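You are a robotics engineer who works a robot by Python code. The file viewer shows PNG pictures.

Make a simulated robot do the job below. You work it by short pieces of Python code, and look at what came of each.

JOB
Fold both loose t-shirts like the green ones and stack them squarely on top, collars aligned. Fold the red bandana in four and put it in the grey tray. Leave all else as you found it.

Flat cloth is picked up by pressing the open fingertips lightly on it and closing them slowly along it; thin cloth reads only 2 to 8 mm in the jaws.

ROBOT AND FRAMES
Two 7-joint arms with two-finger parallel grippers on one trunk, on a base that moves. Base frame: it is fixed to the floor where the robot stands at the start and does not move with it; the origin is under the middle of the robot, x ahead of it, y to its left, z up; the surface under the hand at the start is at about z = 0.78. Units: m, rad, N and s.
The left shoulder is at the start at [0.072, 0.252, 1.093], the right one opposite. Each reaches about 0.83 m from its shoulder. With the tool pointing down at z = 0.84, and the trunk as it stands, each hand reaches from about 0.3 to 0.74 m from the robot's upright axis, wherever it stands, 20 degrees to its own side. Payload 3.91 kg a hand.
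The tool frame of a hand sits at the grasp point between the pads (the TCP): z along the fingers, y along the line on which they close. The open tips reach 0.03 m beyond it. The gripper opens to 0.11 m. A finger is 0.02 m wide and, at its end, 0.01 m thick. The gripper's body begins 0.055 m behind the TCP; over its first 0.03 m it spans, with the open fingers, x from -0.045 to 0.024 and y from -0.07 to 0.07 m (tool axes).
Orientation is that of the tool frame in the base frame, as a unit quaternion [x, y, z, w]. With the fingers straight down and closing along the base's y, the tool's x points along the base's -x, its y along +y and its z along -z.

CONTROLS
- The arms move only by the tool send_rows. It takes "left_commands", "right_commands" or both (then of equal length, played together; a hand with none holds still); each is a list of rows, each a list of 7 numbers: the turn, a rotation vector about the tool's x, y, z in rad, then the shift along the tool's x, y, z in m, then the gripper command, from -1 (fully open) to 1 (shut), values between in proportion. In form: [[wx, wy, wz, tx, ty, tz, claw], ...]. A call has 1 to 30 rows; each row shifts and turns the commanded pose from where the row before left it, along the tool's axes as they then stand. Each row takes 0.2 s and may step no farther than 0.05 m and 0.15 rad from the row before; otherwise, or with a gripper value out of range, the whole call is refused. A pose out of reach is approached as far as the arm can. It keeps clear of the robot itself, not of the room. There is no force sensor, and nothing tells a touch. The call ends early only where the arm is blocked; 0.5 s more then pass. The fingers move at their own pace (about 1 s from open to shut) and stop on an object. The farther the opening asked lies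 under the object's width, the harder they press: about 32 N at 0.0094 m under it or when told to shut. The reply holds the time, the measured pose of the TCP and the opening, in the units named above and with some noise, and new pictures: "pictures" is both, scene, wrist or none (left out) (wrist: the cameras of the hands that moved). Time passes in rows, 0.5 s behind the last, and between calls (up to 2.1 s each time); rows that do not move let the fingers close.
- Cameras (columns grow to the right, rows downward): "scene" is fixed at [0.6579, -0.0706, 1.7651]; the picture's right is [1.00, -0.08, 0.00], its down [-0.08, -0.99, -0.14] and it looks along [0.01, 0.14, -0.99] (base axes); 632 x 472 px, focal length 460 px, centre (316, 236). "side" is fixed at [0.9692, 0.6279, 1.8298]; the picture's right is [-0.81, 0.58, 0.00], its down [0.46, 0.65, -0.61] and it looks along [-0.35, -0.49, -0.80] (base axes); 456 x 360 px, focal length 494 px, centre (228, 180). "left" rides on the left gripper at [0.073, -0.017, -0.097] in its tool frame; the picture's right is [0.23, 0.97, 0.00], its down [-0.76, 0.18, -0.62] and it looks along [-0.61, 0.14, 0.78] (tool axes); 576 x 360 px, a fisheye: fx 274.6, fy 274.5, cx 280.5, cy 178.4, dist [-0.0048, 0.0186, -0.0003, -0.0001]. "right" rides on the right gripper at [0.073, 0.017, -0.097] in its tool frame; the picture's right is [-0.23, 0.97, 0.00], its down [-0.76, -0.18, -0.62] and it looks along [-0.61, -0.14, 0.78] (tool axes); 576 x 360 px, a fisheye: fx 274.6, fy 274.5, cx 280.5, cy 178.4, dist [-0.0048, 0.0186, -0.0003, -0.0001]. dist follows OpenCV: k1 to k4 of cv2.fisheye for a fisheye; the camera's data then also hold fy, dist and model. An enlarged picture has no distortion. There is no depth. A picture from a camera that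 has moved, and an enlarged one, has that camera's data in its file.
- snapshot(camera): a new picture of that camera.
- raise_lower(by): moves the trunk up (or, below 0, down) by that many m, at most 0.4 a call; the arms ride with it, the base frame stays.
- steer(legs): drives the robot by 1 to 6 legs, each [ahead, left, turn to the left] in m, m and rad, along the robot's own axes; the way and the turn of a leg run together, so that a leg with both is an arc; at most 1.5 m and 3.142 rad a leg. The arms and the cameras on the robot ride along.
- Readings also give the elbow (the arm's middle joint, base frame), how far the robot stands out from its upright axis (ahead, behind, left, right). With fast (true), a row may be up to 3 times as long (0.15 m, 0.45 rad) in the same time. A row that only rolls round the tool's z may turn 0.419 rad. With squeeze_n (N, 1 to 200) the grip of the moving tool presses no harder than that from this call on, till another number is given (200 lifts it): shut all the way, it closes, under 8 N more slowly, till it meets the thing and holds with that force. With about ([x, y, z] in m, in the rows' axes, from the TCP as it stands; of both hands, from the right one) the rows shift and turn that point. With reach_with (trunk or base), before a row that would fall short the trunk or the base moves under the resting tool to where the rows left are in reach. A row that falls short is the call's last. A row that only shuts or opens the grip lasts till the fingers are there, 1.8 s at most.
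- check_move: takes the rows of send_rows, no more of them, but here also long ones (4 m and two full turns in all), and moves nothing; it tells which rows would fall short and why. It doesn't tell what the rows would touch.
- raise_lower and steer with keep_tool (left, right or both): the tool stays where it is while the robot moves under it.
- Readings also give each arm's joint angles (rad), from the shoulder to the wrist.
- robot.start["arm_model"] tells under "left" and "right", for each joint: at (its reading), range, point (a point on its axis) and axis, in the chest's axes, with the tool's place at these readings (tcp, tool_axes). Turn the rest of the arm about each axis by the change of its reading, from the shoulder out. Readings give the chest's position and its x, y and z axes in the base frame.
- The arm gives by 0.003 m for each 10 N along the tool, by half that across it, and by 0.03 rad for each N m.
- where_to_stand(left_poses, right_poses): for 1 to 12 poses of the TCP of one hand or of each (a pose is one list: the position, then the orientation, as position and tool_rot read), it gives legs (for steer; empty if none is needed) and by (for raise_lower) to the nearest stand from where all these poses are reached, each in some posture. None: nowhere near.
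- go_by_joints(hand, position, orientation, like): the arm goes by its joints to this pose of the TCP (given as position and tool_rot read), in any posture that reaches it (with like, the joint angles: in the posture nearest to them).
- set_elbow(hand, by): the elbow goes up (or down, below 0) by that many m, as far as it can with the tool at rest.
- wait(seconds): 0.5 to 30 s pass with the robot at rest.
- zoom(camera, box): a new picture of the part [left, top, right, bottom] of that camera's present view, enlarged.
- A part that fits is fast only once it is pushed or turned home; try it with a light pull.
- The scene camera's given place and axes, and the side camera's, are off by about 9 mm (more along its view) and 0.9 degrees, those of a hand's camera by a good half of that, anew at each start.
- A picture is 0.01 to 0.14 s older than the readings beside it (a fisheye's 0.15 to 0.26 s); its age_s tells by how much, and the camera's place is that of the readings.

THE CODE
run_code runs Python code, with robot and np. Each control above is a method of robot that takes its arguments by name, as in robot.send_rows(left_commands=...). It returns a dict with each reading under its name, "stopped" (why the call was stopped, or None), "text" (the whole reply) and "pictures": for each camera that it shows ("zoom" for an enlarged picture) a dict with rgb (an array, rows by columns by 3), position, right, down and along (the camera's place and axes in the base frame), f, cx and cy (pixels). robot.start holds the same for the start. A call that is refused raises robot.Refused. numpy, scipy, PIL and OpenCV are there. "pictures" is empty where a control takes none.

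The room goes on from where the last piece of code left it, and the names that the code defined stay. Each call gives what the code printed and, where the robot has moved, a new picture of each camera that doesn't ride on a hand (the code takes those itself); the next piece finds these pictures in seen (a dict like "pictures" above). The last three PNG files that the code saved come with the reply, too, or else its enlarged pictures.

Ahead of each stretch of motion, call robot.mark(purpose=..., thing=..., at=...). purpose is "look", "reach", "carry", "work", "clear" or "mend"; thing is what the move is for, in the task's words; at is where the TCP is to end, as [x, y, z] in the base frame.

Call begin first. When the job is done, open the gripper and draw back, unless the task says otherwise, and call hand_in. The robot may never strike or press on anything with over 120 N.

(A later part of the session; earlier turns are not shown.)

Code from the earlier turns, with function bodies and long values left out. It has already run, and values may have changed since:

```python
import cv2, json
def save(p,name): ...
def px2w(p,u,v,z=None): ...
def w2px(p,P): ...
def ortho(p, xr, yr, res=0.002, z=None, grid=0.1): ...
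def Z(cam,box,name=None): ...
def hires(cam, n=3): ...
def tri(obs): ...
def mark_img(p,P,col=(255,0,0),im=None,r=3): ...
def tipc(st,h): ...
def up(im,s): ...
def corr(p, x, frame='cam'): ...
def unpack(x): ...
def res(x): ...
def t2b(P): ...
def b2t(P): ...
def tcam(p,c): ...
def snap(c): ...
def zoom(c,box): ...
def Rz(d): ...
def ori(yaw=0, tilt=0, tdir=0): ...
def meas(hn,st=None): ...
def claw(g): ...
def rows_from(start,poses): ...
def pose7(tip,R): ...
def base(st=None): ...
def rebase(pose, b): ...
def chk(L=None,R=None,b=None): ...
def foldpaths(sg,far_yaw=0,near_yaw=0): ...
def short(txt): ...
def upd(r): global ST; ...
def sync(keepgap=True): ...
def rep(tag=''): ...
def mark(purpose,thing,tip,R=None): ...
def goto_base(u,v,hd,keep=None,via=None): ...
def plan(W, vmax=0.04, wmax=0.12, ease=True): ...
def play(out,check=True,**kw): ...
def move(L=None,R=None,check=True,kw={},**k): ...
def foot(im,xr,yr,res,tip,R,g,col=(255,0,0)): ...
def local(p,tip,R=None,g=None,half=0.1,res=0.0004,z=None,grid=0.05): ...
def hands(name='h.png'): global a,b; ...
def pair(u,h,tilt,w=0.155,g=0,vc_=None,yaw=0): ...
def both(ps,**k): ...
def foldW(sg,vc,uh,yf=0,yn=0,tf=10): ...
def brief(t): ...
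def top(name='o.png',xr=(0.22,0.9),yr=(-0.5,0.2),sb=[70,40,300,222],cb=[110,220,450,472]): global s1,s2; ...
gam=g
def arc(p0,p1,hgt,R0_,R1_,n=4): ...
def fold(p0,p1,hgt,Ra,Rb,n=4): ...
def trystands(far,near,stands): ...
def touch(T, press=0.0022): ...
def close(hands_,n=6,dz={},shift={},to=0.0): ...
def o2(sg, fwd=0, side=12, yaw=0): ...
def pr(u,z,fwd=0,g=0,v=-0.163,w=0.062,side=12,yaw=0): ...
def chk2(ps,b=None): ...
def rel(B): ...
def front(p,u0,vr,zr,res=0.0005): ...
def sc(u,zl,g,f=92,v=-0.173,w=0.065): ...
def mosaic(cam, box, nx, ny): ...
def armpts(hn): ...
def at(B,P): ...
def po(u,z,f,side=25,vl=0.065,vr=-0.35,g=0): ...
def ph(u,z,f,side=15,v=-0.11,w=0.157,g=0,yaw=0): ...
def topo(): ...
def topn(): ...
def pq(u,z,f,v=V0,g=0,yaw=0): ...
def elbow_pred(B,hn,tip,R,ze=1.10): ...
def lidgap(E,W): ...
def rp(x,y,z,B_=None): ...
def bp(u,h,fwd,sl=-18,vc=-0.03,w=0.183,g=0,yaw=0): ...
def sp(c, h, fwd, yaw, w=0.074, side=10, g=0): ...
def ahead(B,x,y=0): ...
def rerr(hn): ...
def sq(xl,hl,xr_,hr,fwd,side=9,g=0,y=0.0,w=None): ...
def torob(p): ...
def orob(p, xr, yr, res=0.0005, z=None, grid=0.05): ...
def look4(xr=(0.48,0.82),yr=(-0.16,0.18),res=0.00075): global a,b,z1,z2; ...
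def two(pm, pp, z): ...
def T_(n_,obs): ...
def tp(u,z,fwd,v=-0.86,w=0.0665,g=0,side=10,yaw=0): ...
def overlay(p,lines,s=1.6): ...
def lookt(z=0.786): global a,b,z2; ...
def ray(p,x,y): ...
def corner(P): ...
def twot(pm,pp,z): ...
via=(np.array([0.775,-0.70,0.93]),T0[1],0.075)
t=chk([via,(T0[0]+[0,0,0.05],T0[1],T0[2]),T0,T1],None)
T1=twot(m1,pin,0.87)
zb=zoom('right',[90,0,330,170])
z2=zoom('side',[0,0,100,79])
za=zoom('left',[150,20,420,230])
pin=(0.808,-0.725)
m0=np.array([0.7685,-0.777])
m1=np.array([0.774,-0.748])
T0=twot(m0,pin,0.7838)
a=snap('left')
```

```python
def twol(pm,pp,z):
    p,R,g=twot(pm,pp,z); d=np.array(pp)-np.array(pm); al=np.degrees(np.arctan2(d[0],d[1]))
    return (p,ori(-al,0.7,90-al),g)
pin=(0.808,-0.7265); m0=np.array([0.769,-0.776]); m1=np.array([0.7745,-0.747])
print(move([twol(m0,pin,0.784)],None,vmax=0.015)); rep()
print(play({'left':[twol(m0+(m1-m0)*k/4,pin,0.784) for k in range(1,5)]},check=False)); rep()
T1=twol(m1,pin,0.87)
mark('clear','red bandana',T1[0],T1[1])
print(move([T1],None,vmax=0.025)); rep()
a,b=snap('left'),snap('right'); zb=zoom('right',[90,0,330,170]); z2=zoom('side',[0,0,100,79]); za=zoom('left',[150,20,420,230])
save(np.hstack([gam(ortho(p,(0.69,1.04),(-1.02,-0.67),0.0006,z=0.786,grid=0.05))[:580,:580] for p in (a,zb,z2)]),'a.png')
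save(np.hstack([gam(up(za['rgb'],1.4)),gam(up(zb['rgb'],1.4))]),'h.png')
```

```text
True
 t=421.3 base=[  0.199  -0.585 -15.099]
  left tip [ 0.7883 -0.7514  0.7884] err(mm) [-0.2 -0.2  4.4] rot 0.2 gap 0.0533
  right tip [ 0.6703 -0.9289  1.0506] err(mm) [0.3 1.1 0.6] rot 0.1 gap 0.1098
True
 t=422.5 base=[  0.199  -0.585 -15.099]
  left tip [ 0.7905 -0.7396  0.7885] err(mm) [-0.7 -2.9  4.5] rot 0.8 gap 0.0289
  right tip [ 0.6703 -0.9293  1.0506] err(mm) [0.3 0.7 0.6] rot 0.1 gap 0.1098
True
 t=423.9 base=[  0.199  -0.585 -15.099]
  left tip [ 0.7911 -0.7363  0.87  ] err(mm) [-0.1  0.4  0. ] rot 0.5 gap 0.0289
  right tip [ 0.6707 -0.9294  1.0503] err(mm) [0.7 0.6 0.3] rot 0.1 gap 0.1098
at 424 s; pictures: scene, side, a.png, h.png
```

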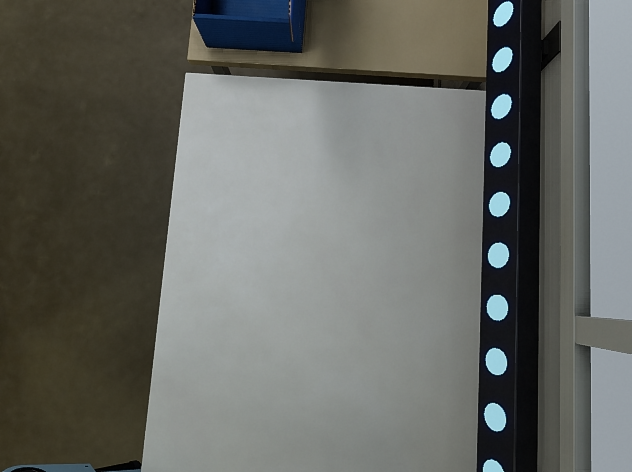

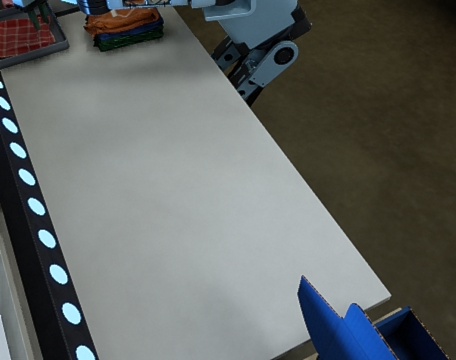

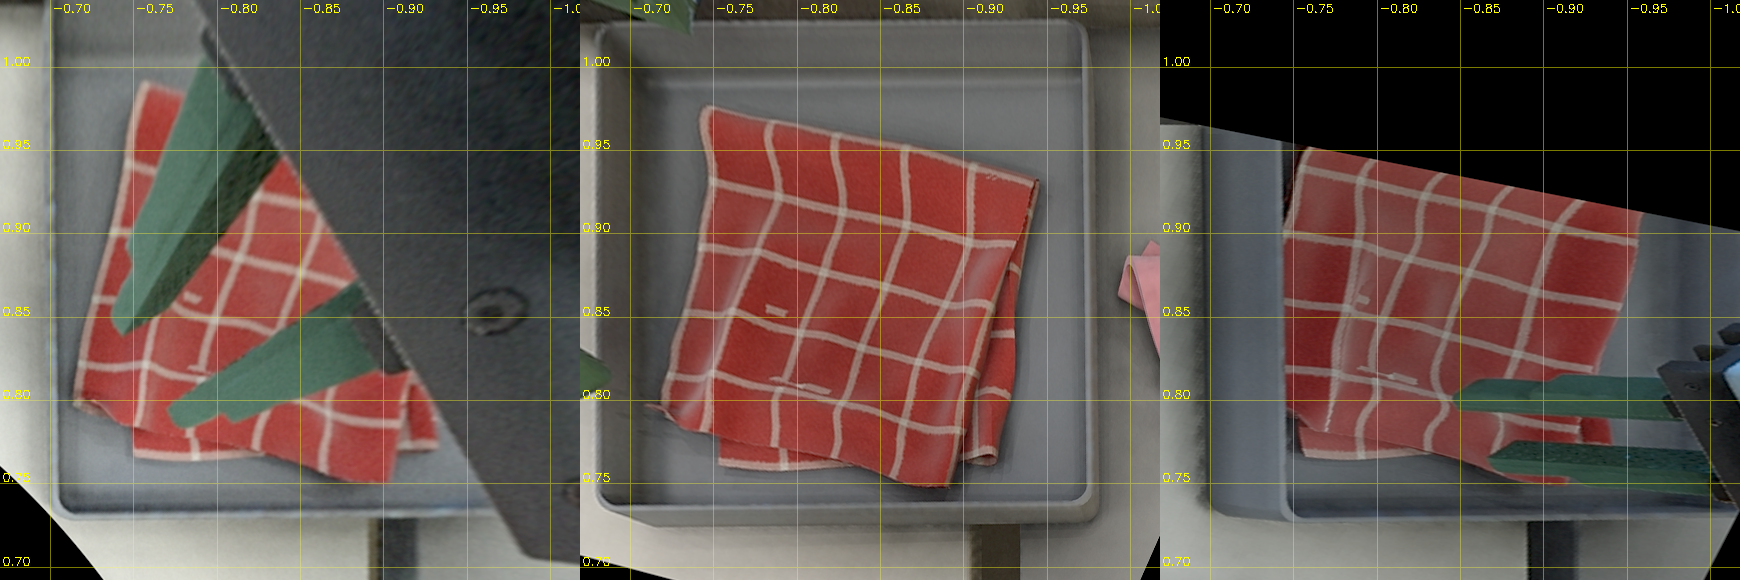

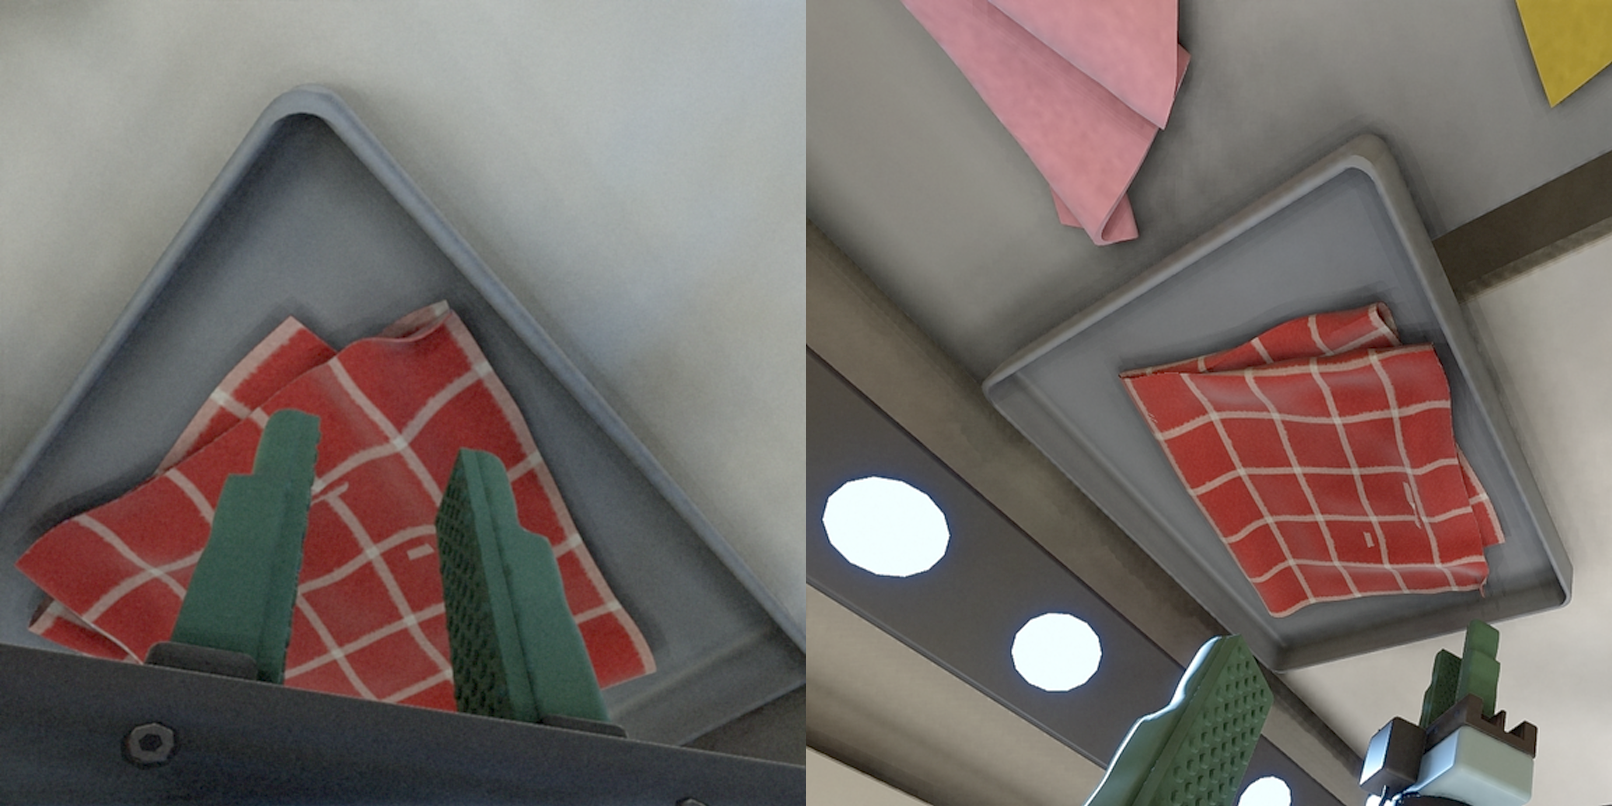

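```python
im=ortho(zb,(0.69,1.04),(-1.02,-0.67),0.0005,z=0.79,grid=None).astype(float)
red=(im[...,0]>1.35*im[...,1])&(im[...,0]>1.35*im[...,2]); red[:, int((-0.67+0.965)/0.0005):]=False
m=cv2.morphologyEx(red.astype(np.uint8),cv2.MORPH_CLOSE,np.ones((25,25),np.uint8))
cs,_=cv2.findContours(m,cv2.RETR_EXTERNAL,cv2.CHAIN_APPROX_SIMPLE); c=max(cs,key=cv2.contourArea)
A_=cv2.contourArea(c)*0.0005**2; (cx_,cy_),(w_,h_),an=cv2.minAreaRect(c)
print('area',A_,'share of flat',A_/0.16,'box',w_*0.0005,h_*0.0005,an,'fill',A_/(w_*h_*0.0005**2))
v=gam(im.astype(np.uint8)).copy(); cv2.drawContours(v,[c],-1,(255,255,0),1); cv2.polylines(v,[cv2.boxPoints(cv2.minAreaRect(c)).astype(np.int32)],True,(0,255,255),1); save(v,'a.png')
for k,(x,y,z) in {'B_free':(291,317,0.784),'A_free':(444,300,0.784),'held':(449,310,0.79)}.items(): print(k,px2w(za,x/1.4,y/1.4,z).round(3))
```

```text
area 0.038243124999999996 share of flat 0.23901953124999997 box 0.2134125518798828 0.20809205627441407 10.356026649475098 fill 0.8611482281935937
B_free [ 0.768 -0.751  0.784]
A_free [ 0.798 -0.714  0.784]
held [ 0.799 -0.714  0.79 ]
at 424 s; pictures: a.png
```

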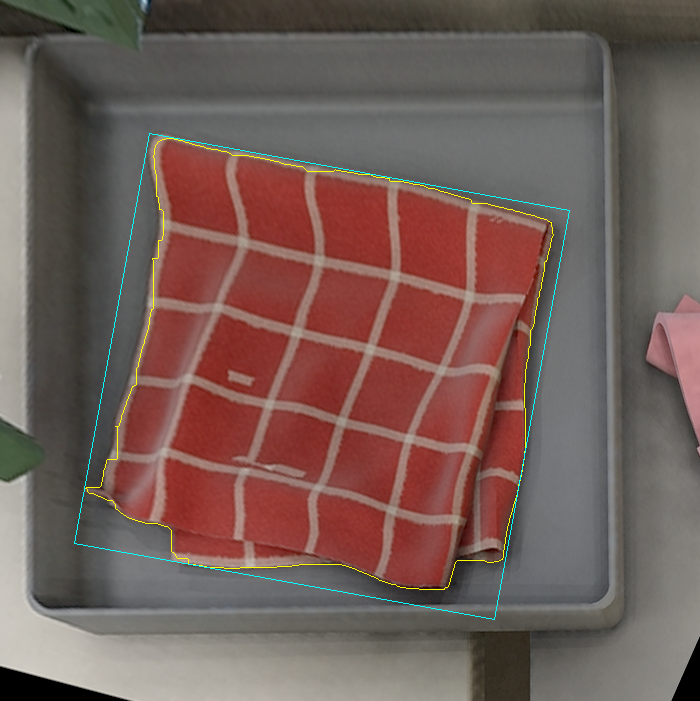

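```python
Lw=[(np.array([0.775,-0.69,0.96]),ori(-65,5,0),0.07),(np.array([0.70,-0.55,1.04]),o2(1,10,15,-12),0.11)]
mark('clear','red bandana',Lw[-1][0],Lw[-1][1])
print(move(Lw,None,vmax=0.04)); rep()
za=zoom('left',[40,20,470,230]); zb=zoom('right',[90,0,540,200])
save(np.hstack([gam(up(za['rgb'],1.6)),gam(up(zb['rgb'],1.6))]),'h.png')
```

```text
True
 t=426.3 base=[  0.199  -0.585 -15.099]
  left tip [ 0.7    -0.5493  1.0391] err(mm) [-0.   0.7 -0.9] rot 0.3 gap 0.1097
  right tip [ 0.6706 -0.9295  1.0502] err(mm) [0.6 0.5 0.2] rot 0.1 gap 0.1098
at 426 s; pictures: scene, side, h.png
```

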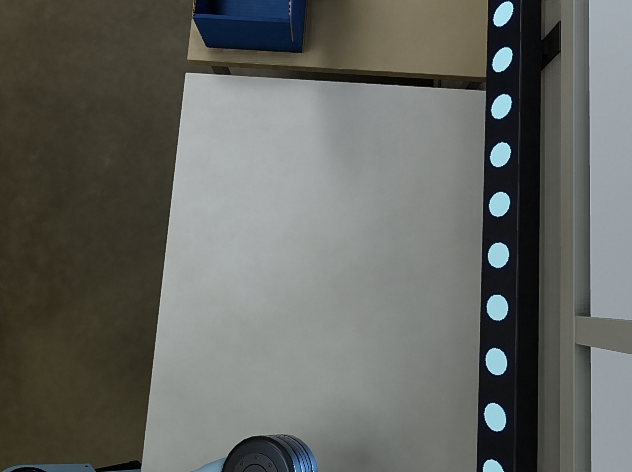

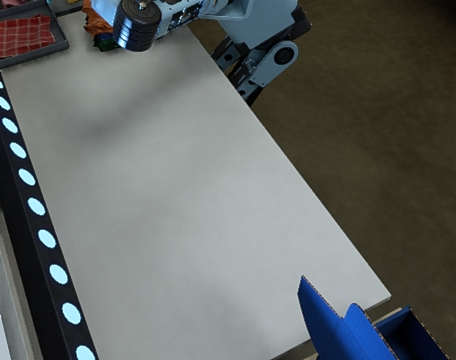

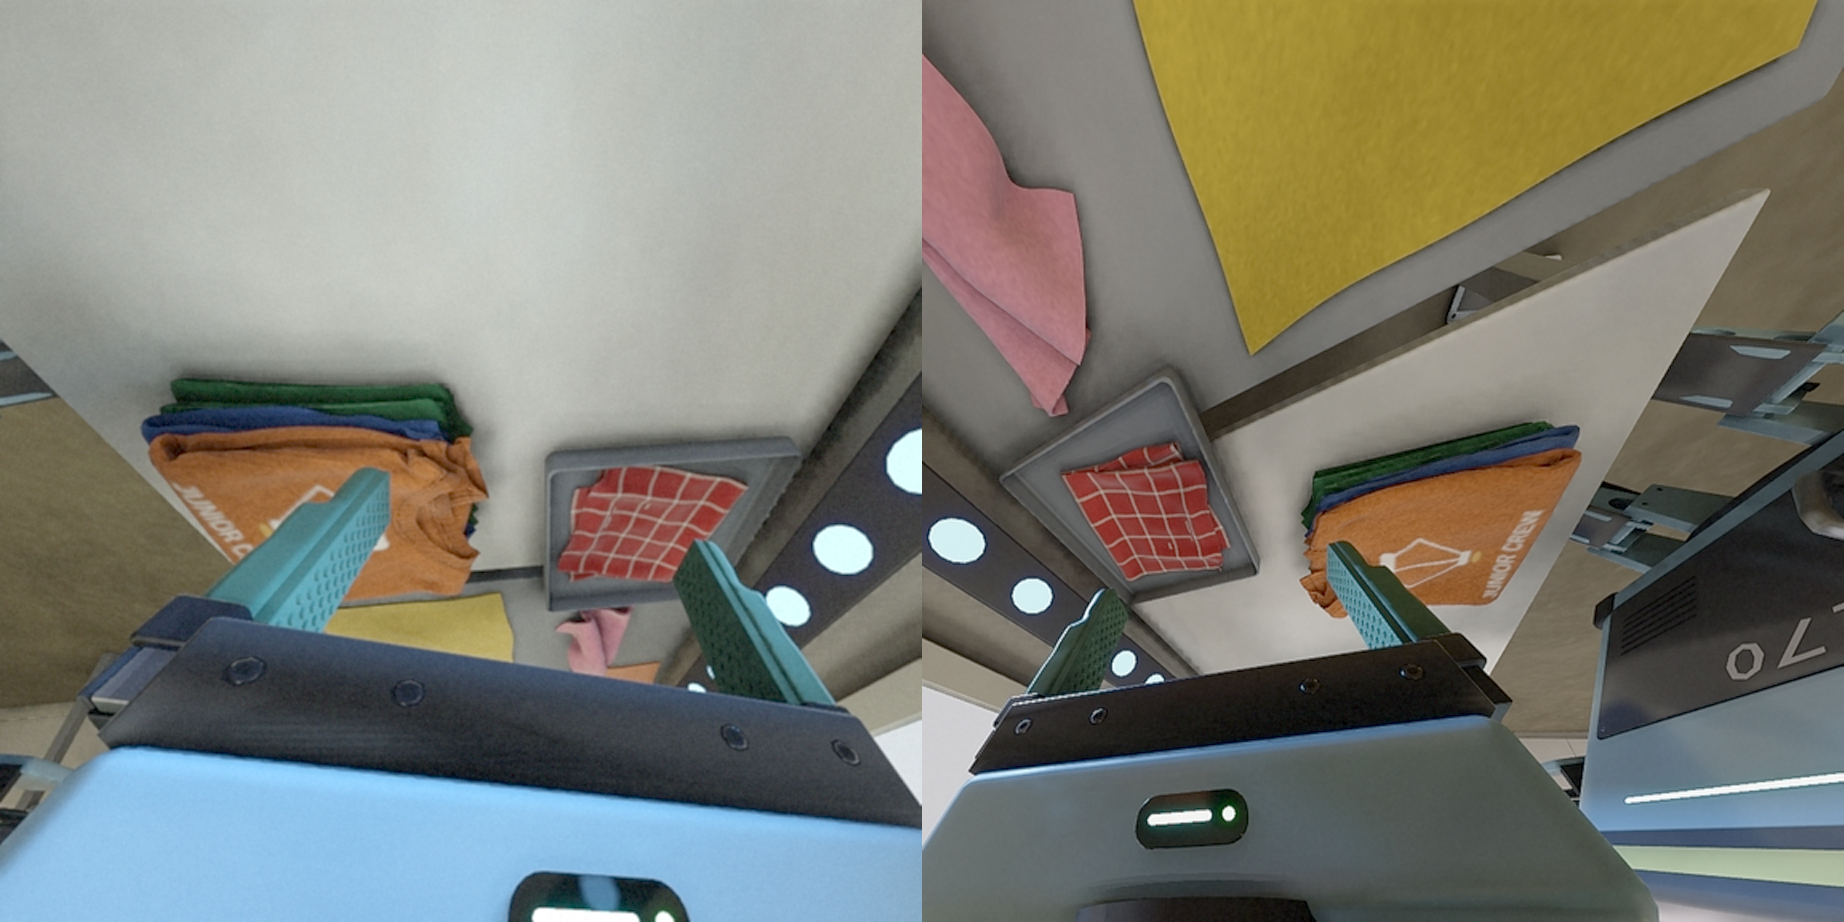

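Request:
hand_in()

```text
Handed in.
```

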